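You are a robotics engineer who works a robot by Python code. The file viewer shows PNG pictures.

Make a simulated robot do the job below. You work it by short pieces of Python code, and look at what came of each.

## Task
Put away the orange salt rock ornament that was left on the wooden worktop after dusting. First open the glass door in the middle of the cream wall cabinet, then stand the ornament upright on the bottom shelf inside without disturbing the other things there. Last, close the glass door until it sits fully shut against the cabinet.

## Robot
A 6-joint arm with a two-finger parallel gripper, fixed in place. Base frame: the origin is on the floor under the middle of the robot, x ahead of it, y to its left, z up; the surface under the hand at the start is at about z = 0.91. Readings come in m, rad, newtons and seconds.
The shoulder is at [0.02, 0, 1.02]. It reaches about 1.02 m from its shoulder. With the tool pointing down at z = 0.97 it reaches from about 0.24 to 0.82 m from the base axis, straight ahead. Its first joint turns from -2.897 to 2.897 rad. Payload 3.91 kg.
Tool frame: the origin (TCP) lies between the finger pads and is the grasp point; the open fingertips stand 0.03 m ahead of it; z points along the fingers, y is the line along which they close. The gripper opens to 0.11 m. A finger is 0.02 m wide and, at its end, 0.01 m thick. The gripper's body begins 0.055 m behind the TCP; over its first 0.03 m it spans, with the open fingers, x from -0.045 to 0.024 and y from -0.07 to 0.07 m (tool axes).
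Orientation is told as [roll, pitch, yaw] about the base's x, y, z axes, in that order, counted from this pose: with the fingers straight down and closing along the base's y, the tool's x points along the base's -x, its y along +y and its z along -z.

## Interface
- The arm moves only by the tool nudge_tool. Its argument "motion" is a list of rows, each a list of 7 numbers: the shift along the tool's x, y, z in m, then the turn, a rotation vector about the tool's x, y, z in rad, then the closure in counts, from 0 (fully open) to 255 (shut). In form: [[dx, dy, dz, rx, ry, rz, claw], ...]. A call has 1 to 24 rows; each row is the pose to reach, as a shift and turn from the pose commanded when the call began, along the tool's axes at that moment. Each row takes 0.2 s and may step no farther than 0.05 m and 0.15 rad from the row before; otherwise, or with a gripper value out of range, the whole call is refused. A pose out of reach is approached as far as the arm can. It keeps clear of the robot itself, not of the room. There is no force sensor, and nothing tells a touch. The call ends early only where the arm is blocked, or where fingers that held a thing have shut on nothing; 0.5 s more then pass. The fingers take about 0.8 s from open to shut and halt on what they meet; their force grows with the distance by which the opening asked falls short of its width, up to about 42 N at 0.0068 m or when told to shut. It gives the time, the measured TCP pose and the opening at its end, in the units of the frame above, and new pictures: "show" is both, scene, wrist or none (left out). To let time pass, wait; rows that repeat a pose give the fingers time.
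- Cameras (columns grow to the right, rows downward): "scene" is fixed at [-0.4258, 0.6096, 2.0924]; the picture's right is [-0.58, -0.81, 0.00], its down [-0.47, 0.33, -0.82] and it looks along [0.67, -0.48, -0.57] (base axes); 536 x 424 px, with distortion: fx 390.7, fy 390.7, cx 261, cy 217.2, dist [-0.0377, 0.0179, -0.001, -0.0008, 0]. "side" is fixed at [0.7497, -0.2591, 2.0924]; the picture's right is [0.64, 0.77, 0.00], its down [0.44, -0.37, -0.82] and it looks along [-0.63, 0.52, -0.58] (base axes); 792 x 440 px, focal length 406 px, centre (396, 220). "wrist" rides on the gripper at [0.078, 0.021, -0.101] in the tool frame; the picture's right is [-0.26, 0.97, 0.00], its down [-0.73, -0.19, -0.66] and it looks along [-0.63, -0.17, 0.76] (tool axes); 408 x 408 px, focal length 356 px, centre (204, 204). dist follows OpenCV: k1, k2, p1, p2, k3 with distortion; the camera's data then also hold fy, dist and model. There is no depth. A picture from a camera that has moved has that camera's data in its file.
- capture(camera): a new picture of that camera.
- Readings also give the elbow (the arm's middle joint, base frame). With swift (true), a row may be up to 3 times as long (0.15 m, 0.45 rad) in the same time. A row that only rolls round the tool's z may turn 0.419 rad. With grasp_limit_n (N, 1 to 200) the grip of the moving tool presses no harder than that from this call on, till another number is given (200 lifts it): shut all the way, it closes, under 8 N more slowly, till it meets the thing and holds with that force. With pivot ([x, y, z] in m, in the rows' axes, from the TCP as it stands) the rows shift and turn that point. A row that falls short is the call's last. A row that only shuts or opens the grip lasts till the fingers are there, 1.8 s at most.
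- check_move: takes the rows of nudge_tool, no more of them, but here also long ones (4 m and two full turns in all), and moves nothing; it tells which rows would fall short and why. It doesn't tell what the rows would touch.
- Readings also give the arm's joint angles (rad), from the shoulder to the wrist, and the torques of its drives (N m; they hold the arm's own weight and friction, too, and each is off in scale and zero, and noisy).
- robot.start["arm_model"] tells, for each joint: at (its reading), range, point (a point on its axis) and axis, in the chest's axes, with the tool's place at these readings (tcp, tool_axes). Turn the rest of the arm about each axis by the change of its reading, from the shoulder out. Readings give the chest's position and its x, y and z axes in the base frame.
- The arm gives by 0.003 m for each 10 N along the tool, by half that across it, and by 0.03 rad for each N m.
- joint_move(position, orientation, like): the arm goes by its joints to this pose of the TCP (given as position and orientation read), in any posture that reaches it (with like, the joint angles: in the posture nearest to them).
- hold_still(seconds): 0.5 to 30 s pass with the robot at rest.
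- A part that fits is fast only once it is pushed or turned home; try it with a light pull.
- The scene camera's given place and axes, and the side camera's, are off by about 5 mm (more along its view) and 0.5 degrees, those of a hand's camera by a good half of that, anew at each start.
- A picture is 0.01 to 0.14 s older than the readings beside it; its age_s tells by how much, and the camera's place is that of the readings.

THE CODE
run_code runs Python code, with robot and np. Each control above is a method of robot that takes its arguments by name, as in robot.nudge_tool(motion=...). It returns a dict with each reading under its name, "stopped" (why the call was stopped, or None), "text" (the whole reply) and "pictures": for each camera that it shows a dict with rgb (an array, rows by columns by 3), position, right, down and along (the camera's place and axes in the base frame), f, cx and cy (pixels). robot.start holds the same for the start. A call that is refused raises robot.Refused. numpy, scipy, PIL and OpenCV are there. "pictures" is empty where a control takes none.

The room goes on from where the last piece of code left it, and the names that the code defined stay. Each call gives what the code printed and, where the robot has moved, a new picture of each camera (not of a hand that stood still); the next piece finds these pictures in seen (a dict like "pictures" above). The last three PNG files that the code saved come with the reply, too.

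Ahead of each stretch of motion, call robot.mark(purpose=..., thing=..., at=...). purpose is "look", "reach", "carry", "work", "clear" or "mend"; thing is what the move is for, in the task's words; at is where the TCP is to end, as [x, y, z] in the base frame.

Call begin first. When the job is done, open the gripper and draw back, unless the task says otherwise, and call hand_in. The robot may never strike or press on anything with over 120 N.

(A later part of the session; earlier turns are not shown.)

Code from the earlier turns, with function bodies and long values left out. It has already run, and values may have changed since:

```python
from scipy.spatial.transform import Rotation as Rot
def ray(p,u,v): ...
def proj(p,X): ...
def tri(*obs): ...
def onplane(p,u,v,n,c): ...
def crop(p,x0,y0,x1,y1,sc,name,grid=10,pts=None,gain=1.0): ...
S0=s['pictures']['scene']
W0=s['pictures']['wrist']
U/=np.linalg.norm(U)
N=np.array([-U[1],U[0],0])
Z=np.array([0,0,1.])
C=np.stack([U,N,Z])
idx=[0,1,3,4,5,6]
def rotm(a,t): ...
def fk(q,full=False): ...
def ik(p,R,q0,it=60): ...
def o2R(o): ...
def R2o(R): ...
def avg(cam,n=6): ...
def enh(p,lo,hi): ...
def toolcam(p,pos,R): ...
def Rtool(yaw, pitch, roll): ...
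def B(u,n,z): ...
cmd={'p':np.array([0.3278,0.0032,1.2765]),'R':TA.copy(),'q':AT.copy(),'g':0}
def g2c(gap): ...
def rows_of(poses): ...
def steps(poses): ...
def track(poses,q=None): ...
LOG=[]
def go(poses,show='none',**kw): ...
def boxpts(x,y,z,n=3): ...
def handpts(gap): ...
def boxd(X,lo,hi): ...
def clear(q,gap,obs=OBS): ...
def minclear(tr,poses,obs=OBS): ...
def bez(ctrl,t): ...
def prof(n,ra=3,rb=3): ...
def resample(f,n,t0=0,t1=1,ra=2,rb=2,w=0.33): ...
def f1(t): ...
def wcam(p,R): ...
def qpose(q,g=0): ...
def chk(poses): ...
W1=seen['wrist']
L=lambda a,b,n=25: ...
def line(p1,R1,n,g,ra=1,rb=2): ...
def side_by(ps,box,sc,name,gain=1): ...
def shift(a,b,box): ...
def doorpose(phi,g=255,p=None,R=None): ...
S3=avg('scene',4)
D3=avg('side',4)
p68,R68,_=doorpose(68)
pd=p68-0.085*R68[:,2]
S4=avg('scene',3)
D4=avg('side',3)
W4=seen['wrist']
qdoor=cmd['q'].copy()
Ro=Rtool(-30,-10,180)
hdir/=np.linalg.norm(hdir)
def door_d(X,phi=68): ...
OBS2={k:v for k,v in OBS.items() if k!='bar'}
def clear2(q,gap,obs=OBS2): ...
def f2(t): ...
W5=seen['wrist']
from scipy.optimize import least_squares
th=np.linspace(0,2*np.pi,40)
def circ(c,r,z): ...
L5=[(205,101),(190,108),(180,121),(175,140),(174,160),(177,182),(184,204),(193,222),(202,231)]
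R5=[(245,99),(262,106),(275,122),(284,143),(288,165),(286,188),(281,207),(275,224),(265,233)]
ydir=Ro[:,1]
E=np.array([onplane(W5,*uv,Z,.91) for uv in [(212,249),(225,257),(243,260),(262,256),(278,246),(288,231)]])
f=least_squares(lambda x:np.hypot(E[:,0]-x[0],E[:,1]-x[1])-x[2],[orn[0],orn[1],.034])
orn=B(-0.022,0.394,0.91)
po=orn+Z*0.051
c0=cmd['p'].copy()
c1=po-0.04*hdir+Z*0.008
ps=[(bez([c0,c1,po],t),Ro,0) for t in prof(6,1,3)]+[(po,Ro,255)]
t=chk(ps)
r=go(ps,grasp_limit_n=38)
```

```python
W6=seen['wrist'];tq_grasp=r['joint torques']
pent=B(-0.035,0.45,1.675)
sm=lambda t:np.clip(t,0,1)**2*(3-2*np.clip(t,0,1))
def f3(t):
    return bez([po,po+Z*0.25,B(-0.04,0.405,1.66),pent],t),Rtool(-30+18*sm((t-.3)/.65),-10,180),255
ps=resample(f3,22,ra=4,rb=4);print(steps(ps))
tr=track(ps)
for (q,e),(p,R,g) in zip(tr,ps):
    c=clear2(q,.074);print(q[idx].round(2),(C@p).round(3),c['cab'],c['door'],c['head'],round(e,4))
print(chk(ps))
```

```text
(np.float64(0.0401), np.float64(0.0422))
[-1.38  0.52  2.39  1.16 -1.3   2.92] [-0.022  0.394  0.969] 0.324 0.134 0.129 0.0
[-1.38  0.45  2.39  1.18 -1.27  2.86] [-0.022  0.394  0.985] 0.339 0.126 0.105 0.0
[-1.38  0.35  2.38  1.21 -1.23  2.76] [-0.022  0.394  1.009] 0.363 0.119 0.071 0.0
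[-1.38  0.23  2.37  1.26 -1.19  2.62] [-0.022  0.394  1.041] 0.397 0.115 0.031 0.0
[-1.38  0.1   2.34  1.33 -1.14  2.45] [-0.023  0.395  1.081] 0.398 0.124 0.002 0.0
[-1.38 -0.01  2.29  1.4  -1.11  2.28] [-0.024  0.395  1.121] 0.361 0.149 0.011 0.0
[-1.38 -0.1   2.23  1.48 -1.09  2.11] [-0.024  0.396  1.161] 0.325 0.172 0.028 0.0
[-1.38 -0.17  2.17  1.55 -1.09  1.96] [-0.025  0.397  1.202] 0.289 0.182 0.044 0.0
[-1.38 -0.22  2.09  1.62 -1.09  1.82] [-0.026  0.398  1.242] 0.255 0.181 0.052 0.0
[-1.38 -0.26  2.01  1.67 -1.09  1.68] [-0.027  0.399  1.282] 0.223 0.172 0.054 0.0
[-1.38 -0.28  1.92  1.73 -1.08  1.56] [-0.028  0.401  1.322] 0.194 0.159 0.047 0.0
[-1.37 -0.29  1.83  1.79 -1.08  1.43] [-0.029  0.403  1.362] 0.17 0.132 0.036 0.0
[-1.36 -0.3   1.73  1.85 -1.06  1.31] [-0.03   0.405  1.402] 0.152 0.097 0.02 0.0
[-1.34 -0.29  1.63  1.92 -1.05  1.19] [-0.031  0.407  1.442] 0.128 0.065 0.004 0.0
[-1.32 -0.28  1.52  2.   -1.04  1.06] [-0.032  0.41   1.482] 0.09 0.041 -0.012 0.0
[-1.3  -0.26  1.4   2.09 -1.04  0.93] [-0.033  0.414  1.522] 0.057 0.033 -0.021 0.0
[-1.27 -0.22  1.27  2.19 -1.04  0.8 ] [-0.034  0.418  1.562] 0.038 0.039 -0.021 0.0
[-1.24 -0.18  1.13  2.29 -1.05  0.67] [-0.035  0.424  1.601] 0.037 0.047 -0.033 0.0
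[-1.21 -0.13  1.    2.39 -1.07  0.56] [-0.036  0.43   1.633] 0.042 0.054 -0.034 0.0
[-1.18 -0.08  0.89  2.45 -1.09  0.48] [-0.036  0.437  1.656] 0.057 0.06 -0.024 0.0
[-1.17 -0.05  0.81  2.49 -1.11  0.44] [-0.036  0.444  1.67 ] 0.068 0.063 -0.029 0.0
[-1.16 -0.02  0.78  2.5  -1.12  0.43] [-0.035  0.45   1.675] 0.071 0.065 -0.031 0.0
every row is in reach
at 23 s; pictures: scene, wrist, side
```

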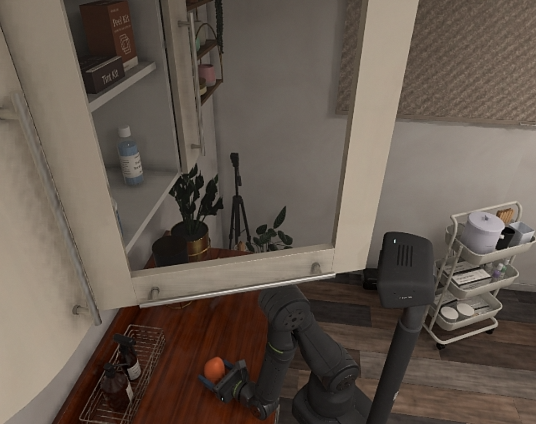

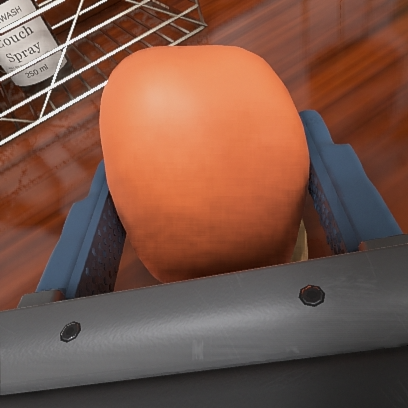

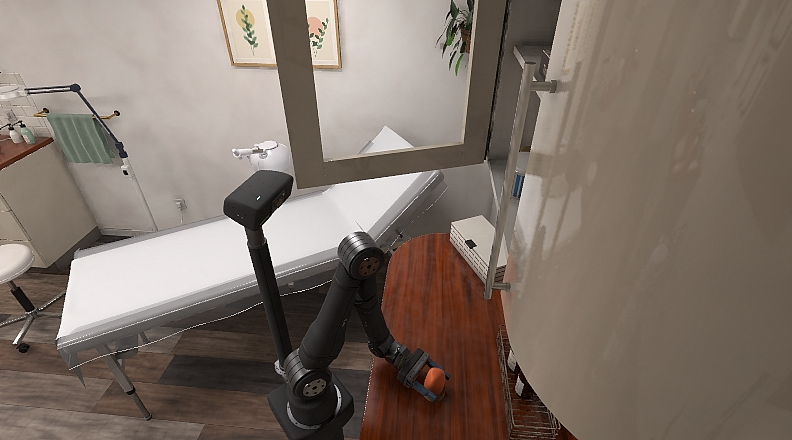

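```python
OBS2['head']=((-.19,-.13,1.515),(-.012,-.02,1.6))
pent=B(-0.008,0.455,1.675)
def f3(t):
    return bez([po,po+Z*0.25,B(0.012,0.405,1.66),pent],t),Rtool(-30+18*sm((t-.25)/.6),-10,180),255
ps=resample(f3,23,ra=4,rb=4);print(steps(ps))
tr=track(ps)
cs=[clear2(q,.074) for q,e in tr];mc={k:min(c[k] for c in cs) for k in('cab','door','head')};print(mc,tr[-1],np.abs(np.diff([q for q,e in tr],axis=0)).max(0))
t=chk(ps);print(t);assert t.startswith('every') and mc['door']>.03 and mc['cab']>.03
pplace=B(-0.013,0.59,1.588+0.051)
robot.mark(purpose='carry',thing='orange salt rock ornament',at=pplace.tolist())
r=go(ps)
```

```text
(np.float64(0.0381), np.float64(0.0368))
{'cab': 0.036, 'door': 0.07, 'head': -0.005} (array([-1.0477, -0.0319,  0.    ,  0.7832,  2.614 , -1.0777,  0.3566]), np.float64(9.026756201346832e-08)) [0.0375 0.1323 0.     0.1419 0.1224 0.0488 0.1651]
every row is in reach
t: 27.9
position: [0.314, 0.3299, 1.674]
orientation: [-0.014, 1.396, -2.575]
finger_gap: 0.0735
joint angles: [-1.049, -0.033, 0.0, 0.787, 2.611, -1.075, 0.361]
joint torques: [-0.78, -7.43, -0.2, -10.84, -0.84, 2.26, 0.12]
elbow: [-0.0023, -0.0403, 1.4398]
joints allow a turn about the tool's z of: [2.618, -3.316]
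chest position: [-0.0006, 0.001, 1.0205]
chest axes: [[1.0, 0.0, 0.0], [0.0, 1.0, 0.0], [0.0, 0.0, 1.0]]
cab [-0.0092  0.4554  1.674 ] err [-0.0012  0.0004 -0.001 ] rot err [ 0.0003  0.0024 -0.0002]
at 28 s; pictures: scene, wrist, side
```

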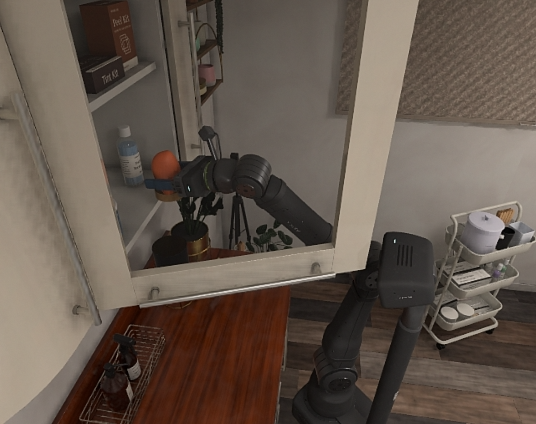

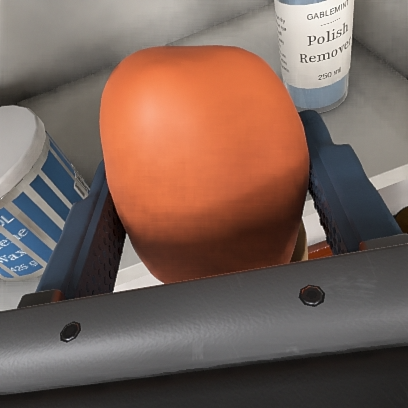

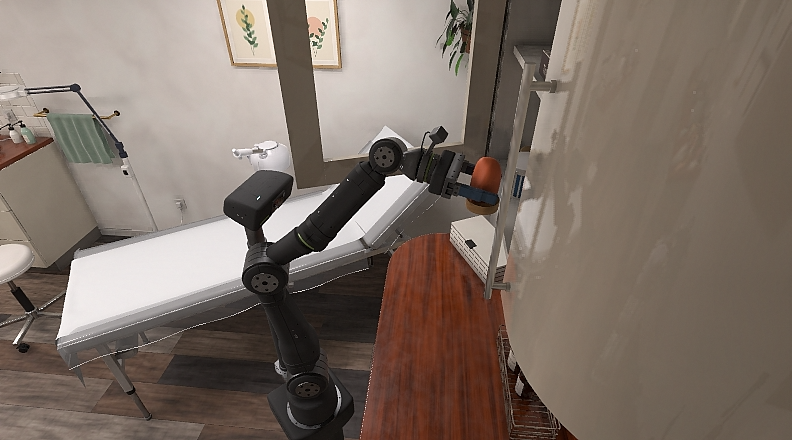

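```python
W7=seen['wrist'];S7=avg('scene',4);D7=avg('side',4)
tub=B(-0.138,0.568,0);bot=B(0.095,0.602,0)
pts=np.vstack([circ(tub,.04,1.588),circ(tub,.042,1.665),circ(bot,.024,1.588),L((-.1,.502,1.588),(.16,.502,1.588),40)])
crop(W7,0,80,140,320,5,'a.png',pts=proj(W7,pts))
crop(W7,250,0,408,280,4,'b.png',pts=proj(W7,pts))
crop(S3,95,115,205,260,8,'c.png',pts=proj(S3,pts),gain=1.8)
```

```text
at 28 s; pictures: a.png, b.png, c.png
```

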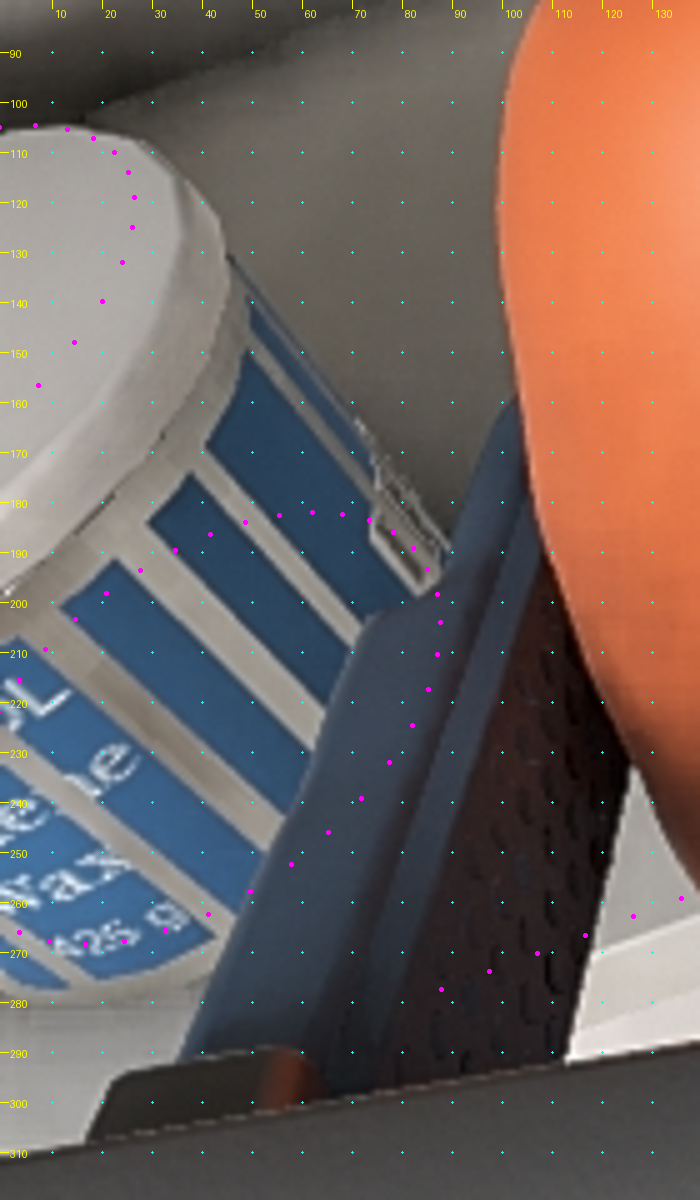

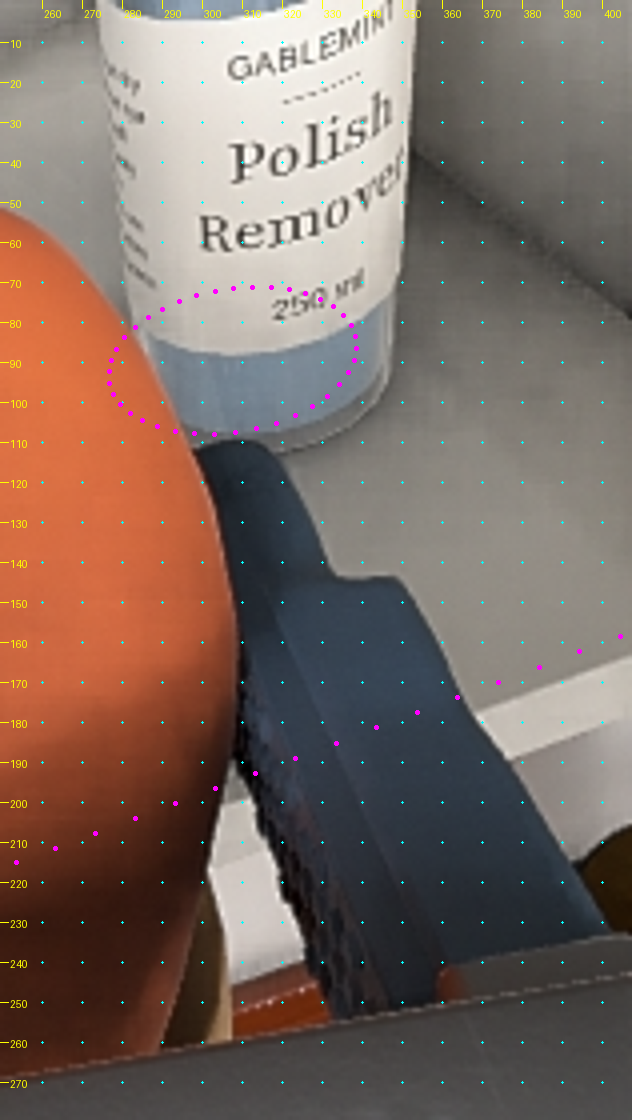

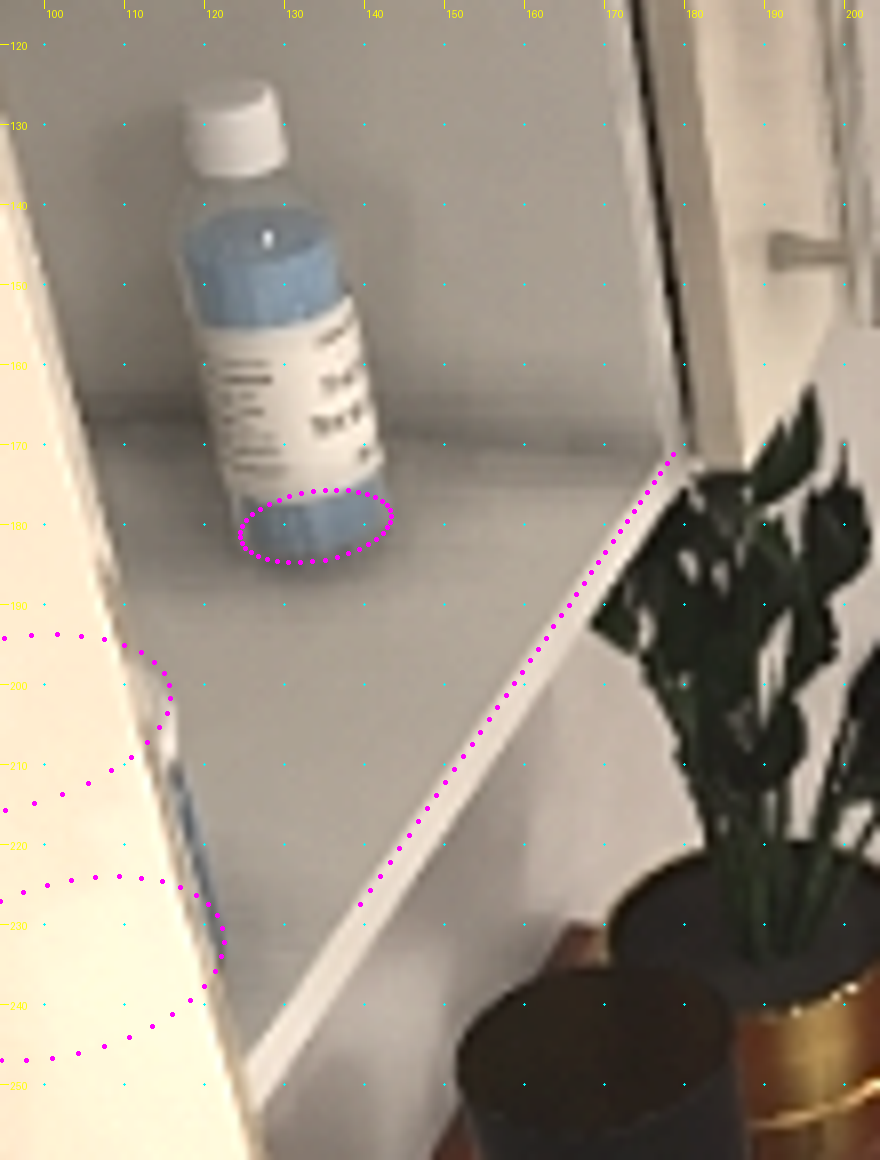

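```python
def nzline(p,uv):
    o,d=ray(p,*uv);o=C@o;d=C@d;return o[1:],d[1:]/np.linalg.norm(d[1:])
def tri2(obs):
    A=np.zeros((2,2));b=np.zeros(2);rs=[]
    for p,uv in obs:
        o,d=nzline(p,uv);M=np.eye(2)-np.outer(d,d);A+=M;b+=M@o;rs.append((o,M))
    X=np.linalg.solve(A,b);return X,np.round([np.linalg.norm(M@(X-o)) for o,M in rs],4)
print('bottom edge',tri2([(W1,(25,0)),(W1,(124,188)),(W7,(376,189)),(W7,(407,177)),(W7,(114,286)),(W7,(138,277))]))
for nn in (0.497,0.5):
    print(nn,[ (C@onplane(W7,*uv,N,nn))[2].round(4) for uv in [(368,177),(407,163.5),(118,270),(138,263)]],[ (C@onplane(W7,*uv,N,nn))[2].round(4) for uv in [(376,189),(407,177),(114,286),(138,277)]])
print('top edge w/ scene',tri2([(S3,(150,210.5)),(S3,(130,239)),(W7,(368,177)),(W7,(118,270))]))
print('top edge w/ side',tri2([(D3,(491,170)),(D3,(498.5,205)),(W7,(368,177)),(W7,(118,270))]))
print('worktop edge',tri2([(W0,(156,0)),(W0,(128,62)),(S0,(286,360)),(S0,(277,420))]))
pm=np.array(r['position'])
pts=np.vstack([circ(pm,.033,pm[2]-.051),circ(pm,.033,pm[2]-.033)]+[[pm+cmd['R']@np.array([x,y,.03]) for x in(-.01,.01) for y in (-.047,-.037,.037,.047)]])
crop(S7,135,140,195,210,14,'a.png',pts=proj(S7,pts),gain=2,grid=5)
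crop(D7,452,150,512,220,14,'b.png',pts=proj(D7,pts),gain=1.6,grid=5)
side_by([W6,W7],(80,30,330,300),3,'c.png')
```

```text
bottom edge (array([0.4998, 1.5713]), array([0.0002, 0.0002, 0.0003, 0.    , 0.0001, 0.0001]))
0.497 [np.float64(1.5903), np.float64(1.5893), np.float64(1.5908), np.float64(1.5903)] [np.float64(1.5751), np.float64(1.5755), np.float64(1.5757), np.float64(1.5757)]
0.5 [np.float64(1.5862), np.float64(1.5851), np.float64(1.5867), np.float64(1.5862)] [np.float64(1.5706), np.float64(1.5711), np.float64(1.5712), np.float64(1.5713)]
top edge w/ scene (array([0.0806, 2.1638]), array([0.    , 0.    , 0.0003, 0.0003]))
top edge w/ side (array([0.5174, 1.5625]), array([0.0002, 0.0002, 0.0002, 0.0002]))
worktop edge (array([0.1886, 0.6807]), array([0.0014, 0.0011, 0.0027, 0.0024]))
at 28 s; pictures: a.png, b.png, c.png
```

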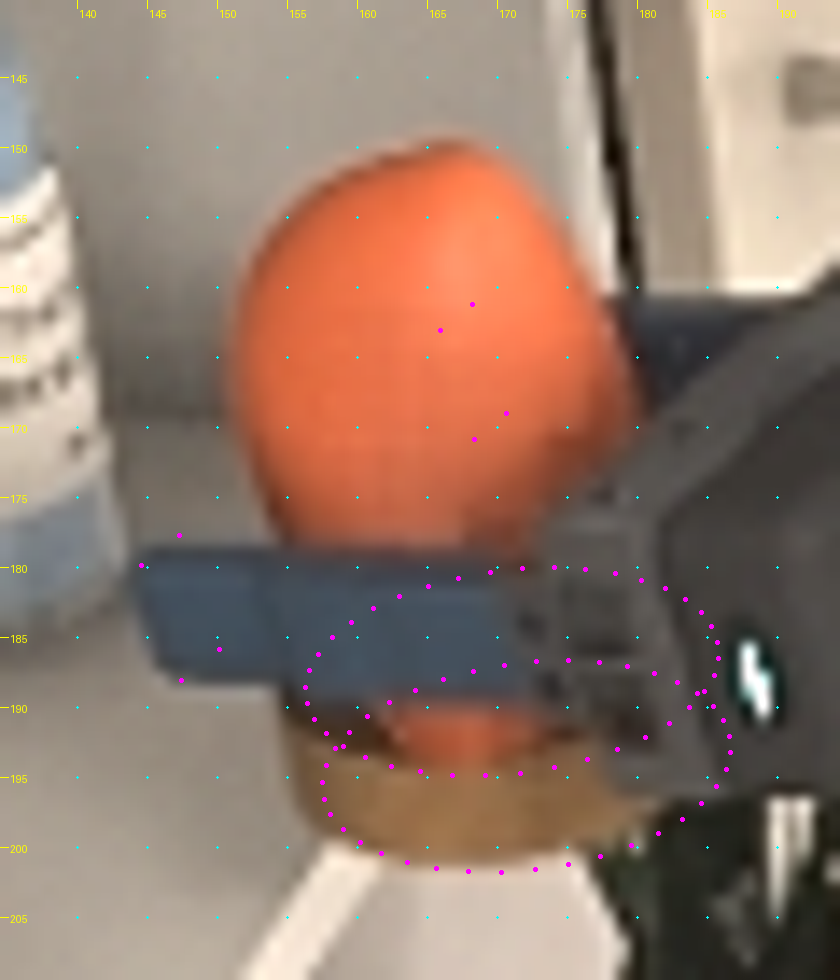

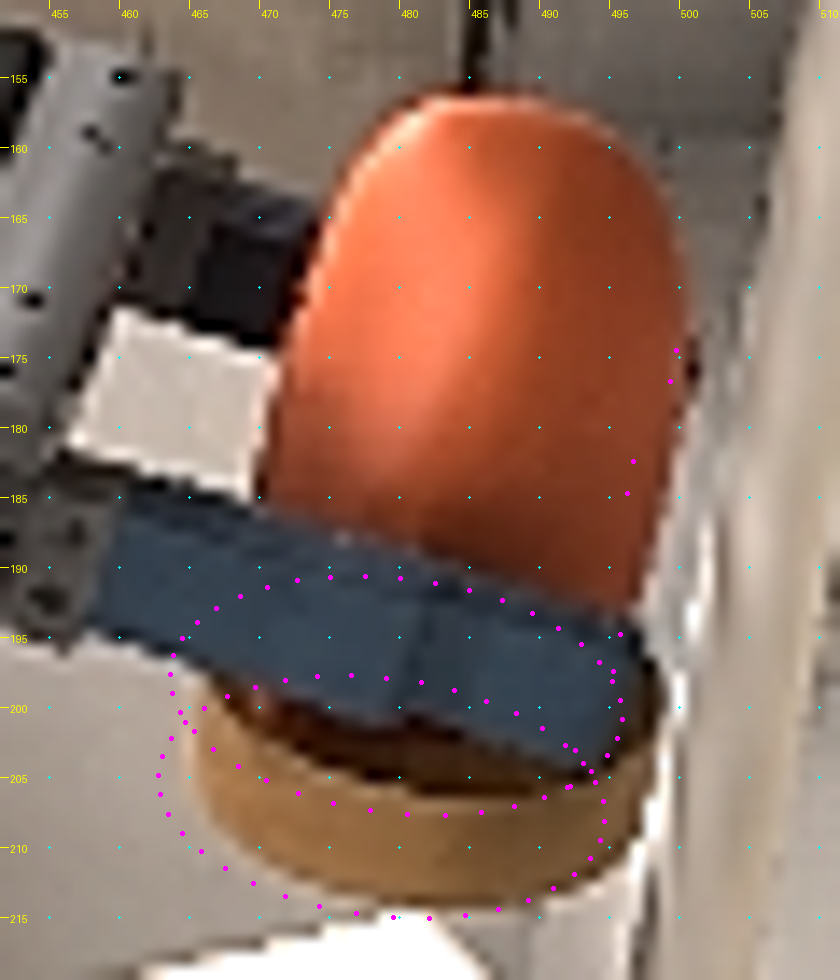

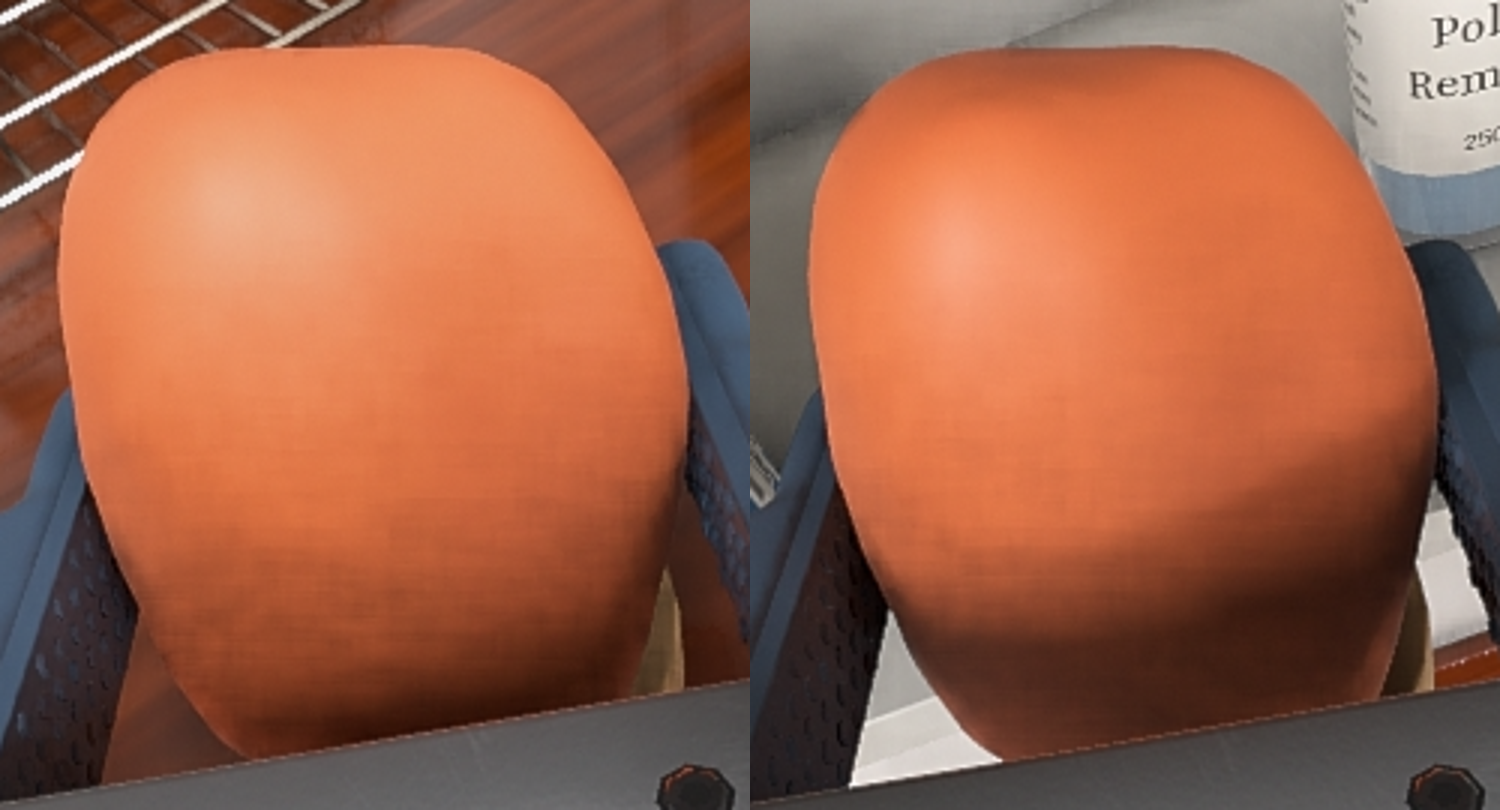

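```python
def fitc(obs,z,x0):
    E=np.array([C@onplane(p,*uv,Z,z) for p,uv in obs])
    f=least_squares(lambda x:np.hypot(E[:,0]-x[0],E[:,1]-x[1])-x[2],x0);return f.x,np.abs(f.fun).max()
lid=[(W7,uv) for uv in [(10,105),(28,108),(36,123),(30,147),(15,170),(0,186)]]+[(S0,uv) for uv in [(95,195.5),(105,195),(113,199),(116,205),(110,213),(99,218)]]
for z in(1.655,1.66,1.665,1.67):print(z,fitc(lid,z,[-.137,.565,.045]))
print(fitc([(W7,uv) for uv in [(298,111),(322,112),(338,105),(347,92),(284,88)]],1.586,[.1,.6,.024]))
cyl=[(-0.137,0.563,0.046,1.668),(0.099,0.598,0.026,1.74)]
def cyld(p,R,gap):
    H=(handpts(gap)@R.T+p)@C.T
    return [round(float((np.hypot(H[:,0]-u,H[:,1]-n)-rr)[H[:,2]<zt+.005].min()),4) for u,n,rr,zt in cyl]
for yaw in(-12,-9,-7):
  for u in(-0.01,-0.005,0.0):
    p=B(u,0.572,1.636);R=Rtool(yaw,-10,180);q,e=ik(p,R,cmd['q']);print(yaw,u,cyld(p,R,.09),q[idx].round(2),round(e,4))
```

```text
1.655 (array([-0.1363,  0.5767,  0.0459]), np.float64(0.006302394412346042))
1.66 (array([-0.138 ,  0.5694,  0.046 ]), np.float64(0.005423186666563717))
1.665 (array([-0.139 ,  0.5619,  0.046 ]), np.float64(0.01130999126933449))
1.67 (array([-0.1392,  0.5537,  0.046 ]), np.float64(0.018911680946835634))
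(array([0.0987, 0.5976, 0.0256]), np.float64(0.0008607516686512662))
-12 -0.01 [0.0084, 0.0232] [-0.97  0.17  0.71  2.66 -0.94  0.37] 0.0
-12 -0.005 [0.0129, 0.0182] [-0.96  0.16  0.72  2.67 -0.94  0.36] 0.0
-12 0.0 [0.0174, 0.0133] [-0.94  0.16  0.72  2.69 -0.93  0.35] 0.0
-9 -0.01 [0.0121, 0.0239] [-0.94  0.16  0.72  2.75 -0.91  0.3 ] 0.0
-9 -0.005 [0.0164, 0.0189] [-0.93  0.15  0.73  2.77 -0.91  0.29] 0.0
-9 0.0 [0.0209, 0.014] [-0.92  0.15  0.73  2.78 -0.91  0.28] 0.0
-7 -0.01 [0.0146, 0.0246] [-0.93  0.15  0.73  2.81 -0.9   0.25] 0.0
-7 -0.005 [0.0189, 0.0196] [-0.91  0.15  0.73  2.83 -0.89  0.24] 0.0
-7 0.0 [0.0233, 0.0146] [-0.9   0.15  0.73  2.85 -0.89  0.23] 0.0
at 28 s; pictures: none, as the robot has not moved
```

```python
pplace=B(-0.005,0.572,1.6355);Rp=Rtool(-8,-10,180);c0=cmd['p'].copy()
def f4(t):
    return bez([c0,B(-0.005,0.56,1.672),B(-0.005,0.572,1.672),pplace],t),Rtool(-12+4*sm(t/.5),-10,180),255
ps=resample(f4,13,ra=2,rb=8);print(steps(ps))
for p,R,g in ps:print(C@p,cyld(p,R,.074))
t=chk(ps);print(t);assert t.startswith('every')
robot.mark(purpose='carry',thing='orange salt rock ornament',at=pplace.tolist())
r=go(ps)
```

```text
(np.float64(0.0175), np.float64(0.0187))
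[-0.0078  0.4608  1.6748] [0.0643, 0.1024]
[-0.0075  0.4725  1.6745] [0.0581, 0.0917]
[-0.007   0.4899  1.6739] [0.0506, 0.076]
[-0.0065  0.5074  1.6733] [0.0448, 0.061]
[-0.0061  0.5248  1.6722] [0.0385, 0.0474]
[-0.0057  0.5402  1.6705] [0.0352, 0.0373]
[-0.0054  0.5535  1.6676] [0.0328, 0.0311]
[-0.0051  0.5638  1.6624] [0.0238, 0.0281]
[-0.005   0.5694  1.6546] [0.0206, 0.0273]
[-0.005   0.5713  1.6471] [0.0195, 0.0272]
[-0.005   0.5719  1.6413] [0.0193, 0.0271]
[-0.005   0.572   1.6374] [0.0177, 0.0271]
[-0.005   0.572   1.6355] [0.0177, 0.0271]
every row is in reach
t: 30.9
position: [0.399, 0.4105, 1.6349]
orientation: [-0.005, 1.4, -2.495]
finger_gap: 0.0735
joint angles: [-0.922, 0.148, 0.0, 0.738, 2.796, -0.894, 0.271]
joint torques: [-0.43, -12.91, -0.3, -12.49, -0.62, 2.12, 0.09]
elbow: [0.041, 0.0258, 1.4417]
joints allow a turn about the tool's z of: [2.618, -3.142]
chest position: [-0.0005, 0.0011, 1.0205]
chest axes: [[1.0, 0.0, -0.0001], [0.0, 1.0, -0.0001], [0.0001, 0.0001, 1.0]]
cab [-0.0055  0.5724  1.6349] err [-0.0005  0.0004 -0.0006] rot err [0.0038 0.0003 0.0012]
at 31 s; pictures: scene, wrist, side
```

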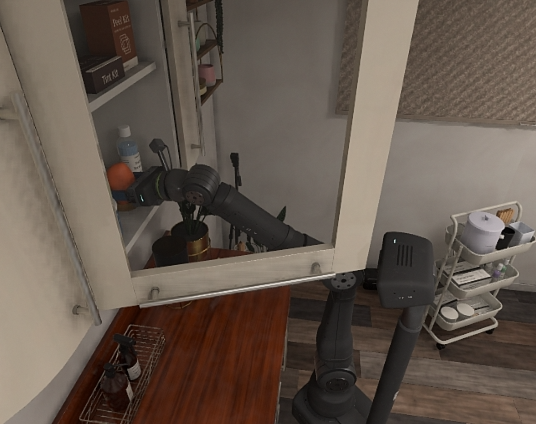

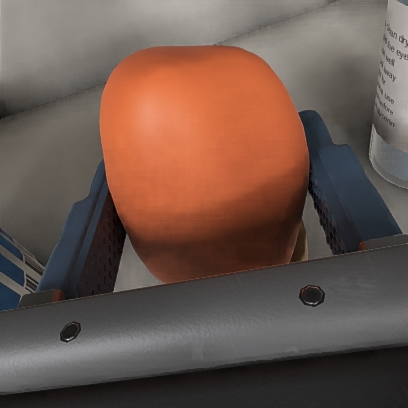

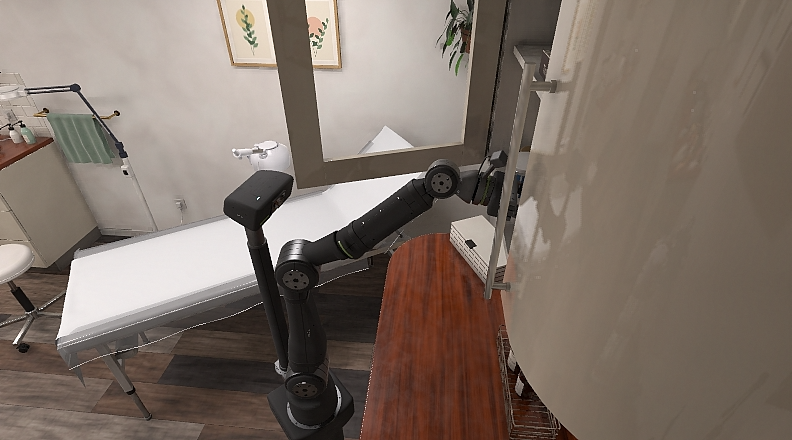

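```python
W8=seen['wrist']
pplace=pplace-Z*0.0025
robot.mark(purpose='carry',thing='orange salt rock ornament',at=pplace.tolist())
r=go(line(pplace,Rp,2,255,0,0))
```

```text
t: 31.4
position: [0.3977, 0.4096, 1.6345]
orientation: [-0.024, 1.402, -2.514]
finger_gap: 0.0735
joint angles: [-0.923, 0.145, 0.0, 0.742, 2.794, -0.89, 0.274]
joint torques: [-0.03, -9.95, -0.28, -9.62, -0.48, 0.91, -0.07]
elbow: [0.0383, 0.0259, 1.4387]
joints allow a turn about the tool's z of: [2.618, -3.142]
chest position: [-0.0006, 0.001, 1.0205]
chest axes: [[1.0, 0.0, 0.0], [0.0, 1.0, 0.0], [0.0, 0.0, 1.0]]
cab [-0.0058  0.5709  1.6345] err [-0.0008 -0.0011  0.0015] rot err [0.0063 0.0032 0.0009]
at 31 s; pictures: scene, wrist, side
```

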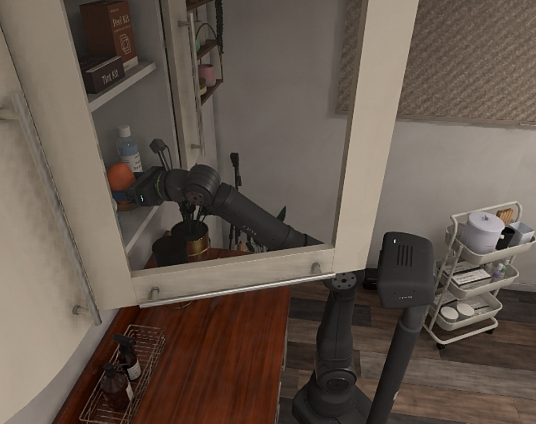

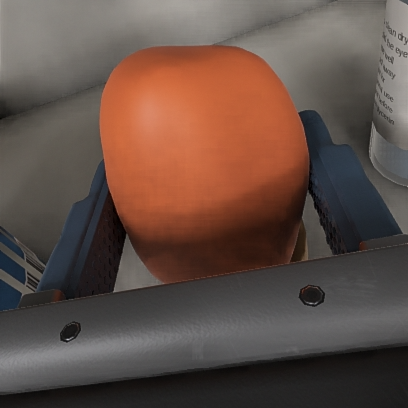

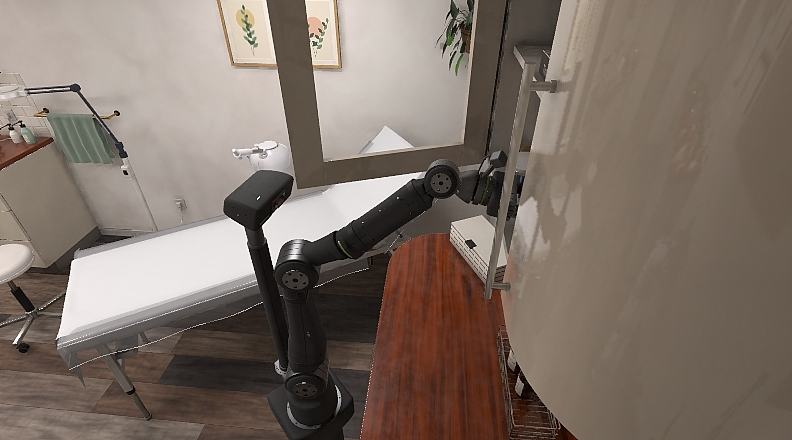

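```python
hp=Rp[:,2]*[1,1,0];hp/=np.linalg.norm(hp)
pout=pplace-0.135*hp+Z*0.008;g=g2c(0.092)
ps=[(pplace,Rp,g)]+line(pout,Rp,7,g,3,1);print(steps(ps),track(ps)[-1])
t=chk(ps);print(t);assert t.startswith('every')
robot.mark(purpose='clear',thing='orange salt rock ornament',at=pout.tolist())
r=go(ps)
```

```text
(np.float64(0.027), np.float64(0.0)) (array([-1.0764, -0.1309,  0.    ,  0.9724,  2.6313, -0.9848,  0.379 ]), np.float64(2.9770507089001404e-07))
every row is in reach
t: 33.9
position: [0.2922, 0.3279, 1.6406]
orientation: [-0.01, 1.395, -2.499]
finger_gap: 0.0916
joint angles: [-1.077, -0.129, 0.0, 0.974, 2.63, -0.983, 0.382]
joint torques: [0.11, -3.3, -0.42, -9.47, -0.38, 1.09, -0.01]
elbow: [-0.0189, -0.0719, 1.4324]
joints allow a turn about the tool's z of: [2.618, -3.316]
chest position: [-0.0006, 0.001, 1.0205]
chest axes: [[1.0, 0.0, 0.0], [0.0, 1.0, 0.0], [0.0, 0.0, 1.0]]
cab [-0.0232  0.4386  1.6406] err [ 0.0006  0.0003 -0.0004] rot err [-0.001   0.0019  0.0021]
at 34 s; pictures: scene, wrist, side
```

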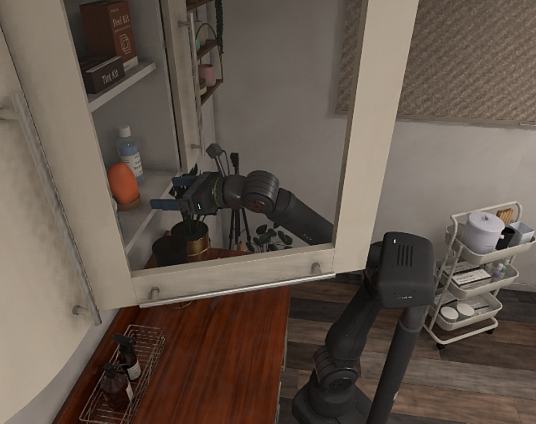

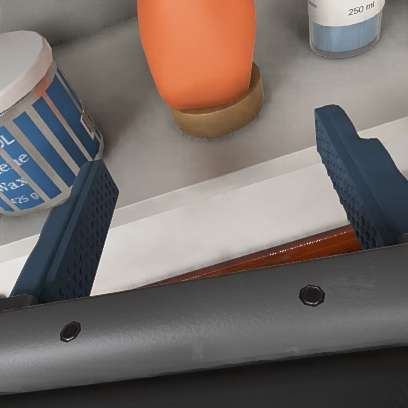

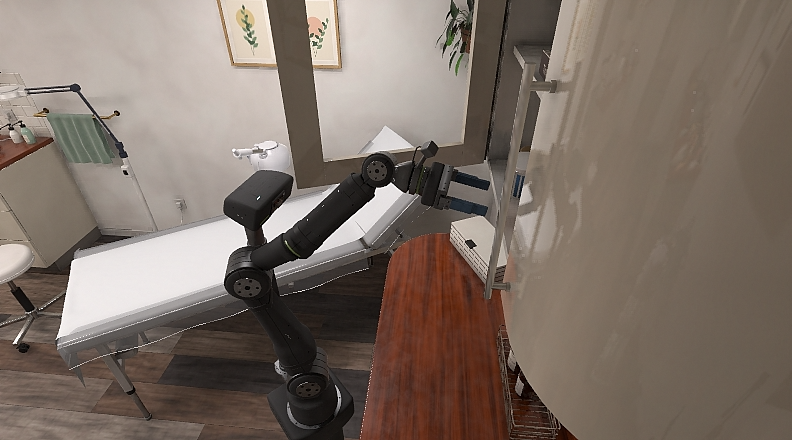

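```python
W9=seen['wrist'];S9=avg('scene',3);D9=avg('side',3)
print('door moved?',shift(S4,S9,(360,60,420,160)),shift(D4,D9,(262,0,320,100)))
print('orn',fitc([(W9,uv) for uv in [(176,122),(188,134),(208,138),(232,133),(252,121),(263,102)]],1.585,[0,.57,.033]))
print('bottle',fitc([(W9,uv) for uv in [(309,43),(318,54),(340,59),(364,53),(378,40)]],1.586,[.1,.6,.024]))
a=onplane(S3,139,305,Z,1.606);b=onplane(S3,334.3,274,Z,1.606);f=onplane(S3,241,289,Z,1.606)
dr=(b-a)/np.linalg.norm(b-a);print(C@a,C@b,np.linalg.norm(b-a),'finger off centre',(f-(a+b)/2)@dr,np.degrees(np.arctan2(-(dr@N),dr@U)))
print('finger cam',C@f,'robot',C@(np.array(LOG[2]['position'])+.01*R68[:,2]))
for Wx,uv in((W1,(216,264)),(W4,(221,259.5))):print(C@onplane(Wx,*uv,Z,1.605))
A=onplane(W1,216,264,Z,1.605);Bq=onplane(W4,221,259.5,Z,1.605)
for ang in (68,68.5,69):
    M=rotm(Z,-np.radians(ang));h=np.linalg.solve((np.eye(3)-M)[:2,:2],(Bq-M@A)[:2]);print(ang,C@np.r_[h,0])
for Wx,uvs in((W1,[(182,0),(251.5,262)]),(W4,[(183,0),(240,210)])):
    e=[onplane(Wx,*uv,Z,1.605) for uv in uvs];d=e[1]-e[0];print(C@e[0],C@e[1],np.degrees(np.arctan2(-(d@N),d@U)))
side_by([W1,W4],(120,0,330,300),3,'a.png')
```

```text
door moved? [ 1. -0.] [ 1. -0.]
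orn (array([-0.0053,  0.5628,  0.0315]), np.float64(0.00035142629154097035))
bottle (array([0.0965, 0.5898, 0.0237]), np.float64(0.0010908441278431082))
[-0.3263  0.402   1.606 ] [-0.2002  0.0845  1.606 ] 0.3416160600600424 finger off centre 0.00012298250992106237 68.33931328529926
finger cam [-0.2632  0.2431  1.606 ] robot [-0.261   0.2427  1.6059]
[0.0804 0.4797 1.605 ]
[-0.1748  0.1097  1.605 ]
68 [-0.3215  0.4838  0.    ]
68.5 [-0.3189  0.4821  0.    ]
69 [-0.3164  0.4803  0.    ]
[-0.1156  0.4463  1.605 ] [0.0759 0.4485 1.605 ] -0.6750421848804111
[-0.2776  0.2859  1.605 ] [-0.2242  0.154   1.605 ] 67.98145194695023
at 34 s; pictures: a.png
```

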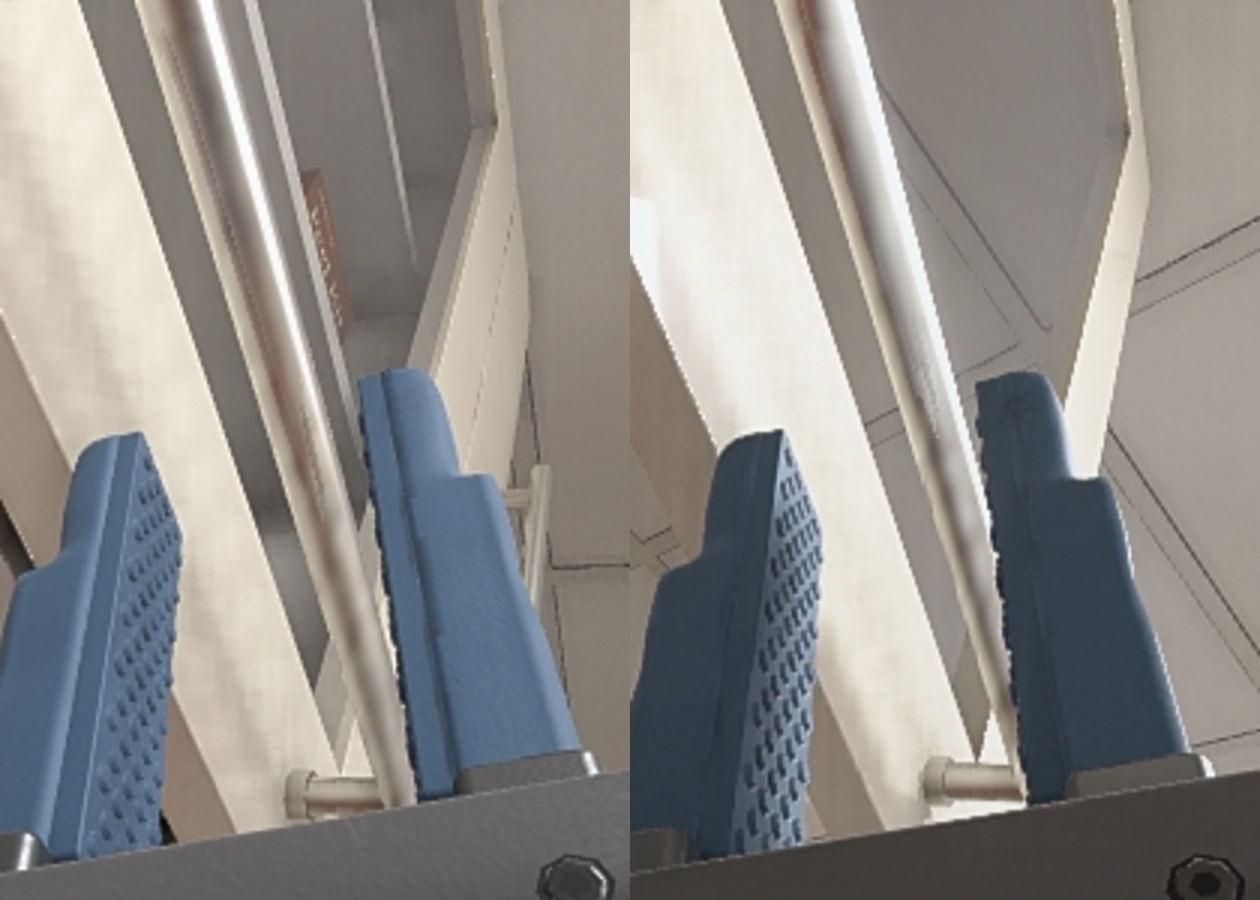

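```python
print('bottle shift',shift(S3,S9,(114,120,142,160)),'tub',shift(D3,D9,(511,150,526,200)))
OBS3={k:v for k,v in OBS2.items() if k!='orn'}
qs0,_=ik(cmd['p'],cmd['R'],cmd['q']);qd,_=ik(pd,R68,qdoor);qg68,_=ik(p68,R68,qd);g0=cmd['g'];g1=g2c(0.026)
print(qs0,qd,qg68)
qa=np.array([-1.22,-0.42,0,1.85,1.95,-0.85,0.55])
qb=qd+(qd-qg68)*1.0;qb[3]+=0.22;qb[1]-=0.30;qb[0]=-1.78;qb[4]=0.5;qb[5]=-1.9;qb[6]=-0.35
def f5(t):
    p,R,_=qpose(bez([qs0,qa,qb,qd],t));return p,R,g0+(g1-g0)*np.clip((t-.2)/.55,0,1)
ps=resample(f5,20,ra=2,rb=1);print(steps(ps))
tr=track(ps)
for (q,e),(p,R,g) in zip(tr,ps):
    c=clear2(q,.11*(1-g/255),OBS3);print(q[idx].round(2),(C@p).round(3),round(g),c['cab'],c['door'],c['head'],c['vR'],round(e,4))
print(Rot.from_matrix(cmd['R'].T@R68).magnitude())
print(chk(ps))
```

```text
bottle shift [0.991 0.1  ] tub [0.95 0.1 ]
[-1.0764 -0.1309  0.      0.9724  2.6313 -0.9848  0.379 ] [-1.8342  0.1223  0.      1.6913  0.2235 -1.9675 -0.5894] [-1.7896  0.0492  0.      1.5558  0.2166 -1.7543 -0.5918]
(np.float64(0.0524), np.float64(0.1617))
[-1.09 -0.15  1.03  2.58 -0.98  0.39] [-0.021  0.438  1.623] 42 0.03 0.071 -0.003 0.183 0.0
[-1.11 -0.18  1.14  2.48 -0.97  0.4 ] [-0.017  0.437  1.589] 42 0.022 0.07 -0.001 0.178 0.0
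[-1.15 -0.21  1.27  2.35 -0.99  0.4 ] [-0.012  0.434  1.547] 42 0.039 0.067 0.006 0.179 0.0
[-1.18 -0.23  1.37  2.22 -1.01  0.38] [-0.009  0.431  1.514] 42 0.058 0.06 0.015 0.185 0.0
[-1.22 -0.24  1.45  2.1  -1.04  0.36] [-0.006  0.427  1.488] 47 0.072 0.056 0.023 0.194 0.0
[-1.26 -0.25  1.52  1.98 -1.08  0.33] [-0.005  0.422  1.468] 58 0.085 0.059 0.03 0.204 0.0
[-1.29 -0.25  1.58  1.86 -1.12  0.29] [-0.006  0.417  1.453] 69 0.096 0.066 0.036 0.213 0.0
[-1.33 -0.24  1.64  1.75 -1.17  0.25] [-0.008  0.412  1.443] 80 0.104 0.077 0.042 0.223 0.0
[-1.37 -0.24  1.68  1.63 -1.22  0.21] [-0.013  0.407  1.438] 91 0.109 0.09 0.047 0.234 0.0
[-1.41 -0.23  1.73  1.52 -1.28  0.16] [-0.02   0.401  1.436] 102 0.114 0.091 0.052 0.245 0.0
[-1.45 -0.21  1.76  1.4  -1.34  0.11] [-0.031  0.394  1.438] 113 0.117 0.102 0.056 0.26 0.0
[-1.49 -0.2   1.79  1.28 -1.4   0.05] [-0.046  0.386  1.443] 125 0.121 0.112 0.06 0.277 0.0
[-1.53 -0.18  1.82  1.15 -1.47 -0.01] [-0.064  0.376  1.45 ] 137 0.126 0.111 0.062 0.299 0.0
[-1.57 -0.15  1.84  1.03 -1.54 -0.08] [-0.087  0.364  1.459] 150 0.134 0.103 0.059 0.315 0.0
[-1.62 -0.13  1.85  0.89 -1.61 -0.15] [-0.114  0.348  1.469] 164 0.147 0.085 0.057 0.334 0.0
[-1.67 -0.09  1.86  0.75 -1.69 -0.23] [-0.145  0.328  1.478] 179 0.163 0.075 0.055 0.363 0.0
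[-1.72 -0.05  1.85  0.61 -1.77 -0.32] [-0.18   0.303  1.487] 195 0.181 0.056 0.052 0.402 0.0
[-1.77  0.    1.82  0.45 -1.86 -0.42] [-0.219  0.275  1.495] 195 0.206 0.035 0.042 0.447 0.0
[-1.82  0.08  1.76  0.3  -1.94 -0.53] [-0.261  0.246  1.505] 195 0.223 0.039 0.035 0.453 0.0
[-1.83  0.12  1.69  0.22 -1.97 -0.59] [-0.285  0.236  1.513] 195 0.216 0.041 0.037 0.452 0.0
2.6123905607041156
every row is in reach
at 34 s; pictures: scene, wrist, side
```

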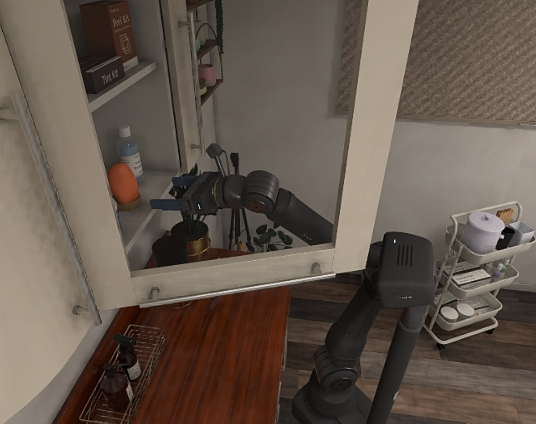

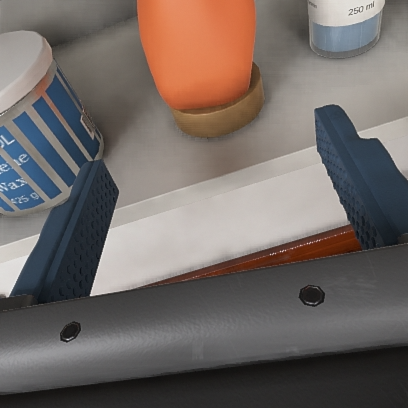

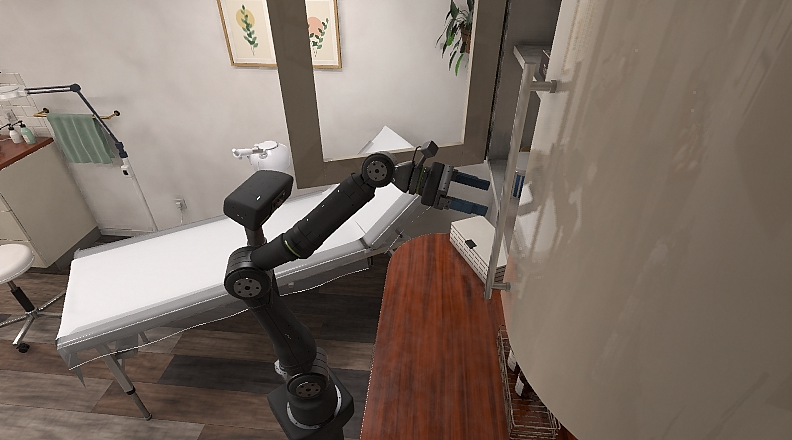

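```python
qa[1]=-0.52;qa[3]=1.92;qb[3]+=0.04;qb[1]+=0.08
ps=resample(f5,24,ra=2,rb=2);st=steps(ps);print(st)
tr=track(ps);cs=[clear2(q,.11*(1-g/255),OBS3) for (q,e),(_,_,g) in zip(tr,ps)];mc={k:min(c[k] for c in cs) for k in('cab','door','head')};print(mc)
t=chk(ps);print(t);assert t.startswith('every') and mc['door']>.035 and mc['cab']>.024 and st[0]<.05 and st[1]<.15
robot.mark(purpose='reach',thing='handle of the glass door',at=p68.tolist())
r=go(ps)
```

```text
(np.float64(0.0437), np.float64(0.1385))
{'cab': 0.028, 'door': 0.041, 'head': -0.004}
every row is in reach
t: 39.2
position: [-0.0366, 0.3682, 1.5116]
orientation: [2.882, 0.0, -1.969]
finger_gap: 0.0254
joint angles: [-1.836, 0.124, 0.0, 1.691, 0.223, -1.969, -0.592]
joint torques: [-0.08, -9.91, -0.3, -8.92, -0.42, 0.29, 0.05]
elbow: [0.0121, 0.0215, 1.4392]
joints allow a turn about the tool's z of: [3.491, -2.269]
chest position: [-0.0006, 0.001, 1.0205]
chest axes: [[1.0, 0.0, 0.0], [0.0, 1.0, 0.0001], [0.0, -0.0001, 1.0]]
cab [-0.2852  0.2358  1.5116] err [-0.0005 -0.0006 -0.0016] rot err [ 0.0008 -0.002  -0.0014]
at 39 s; pictures: scene, wrist, side
```

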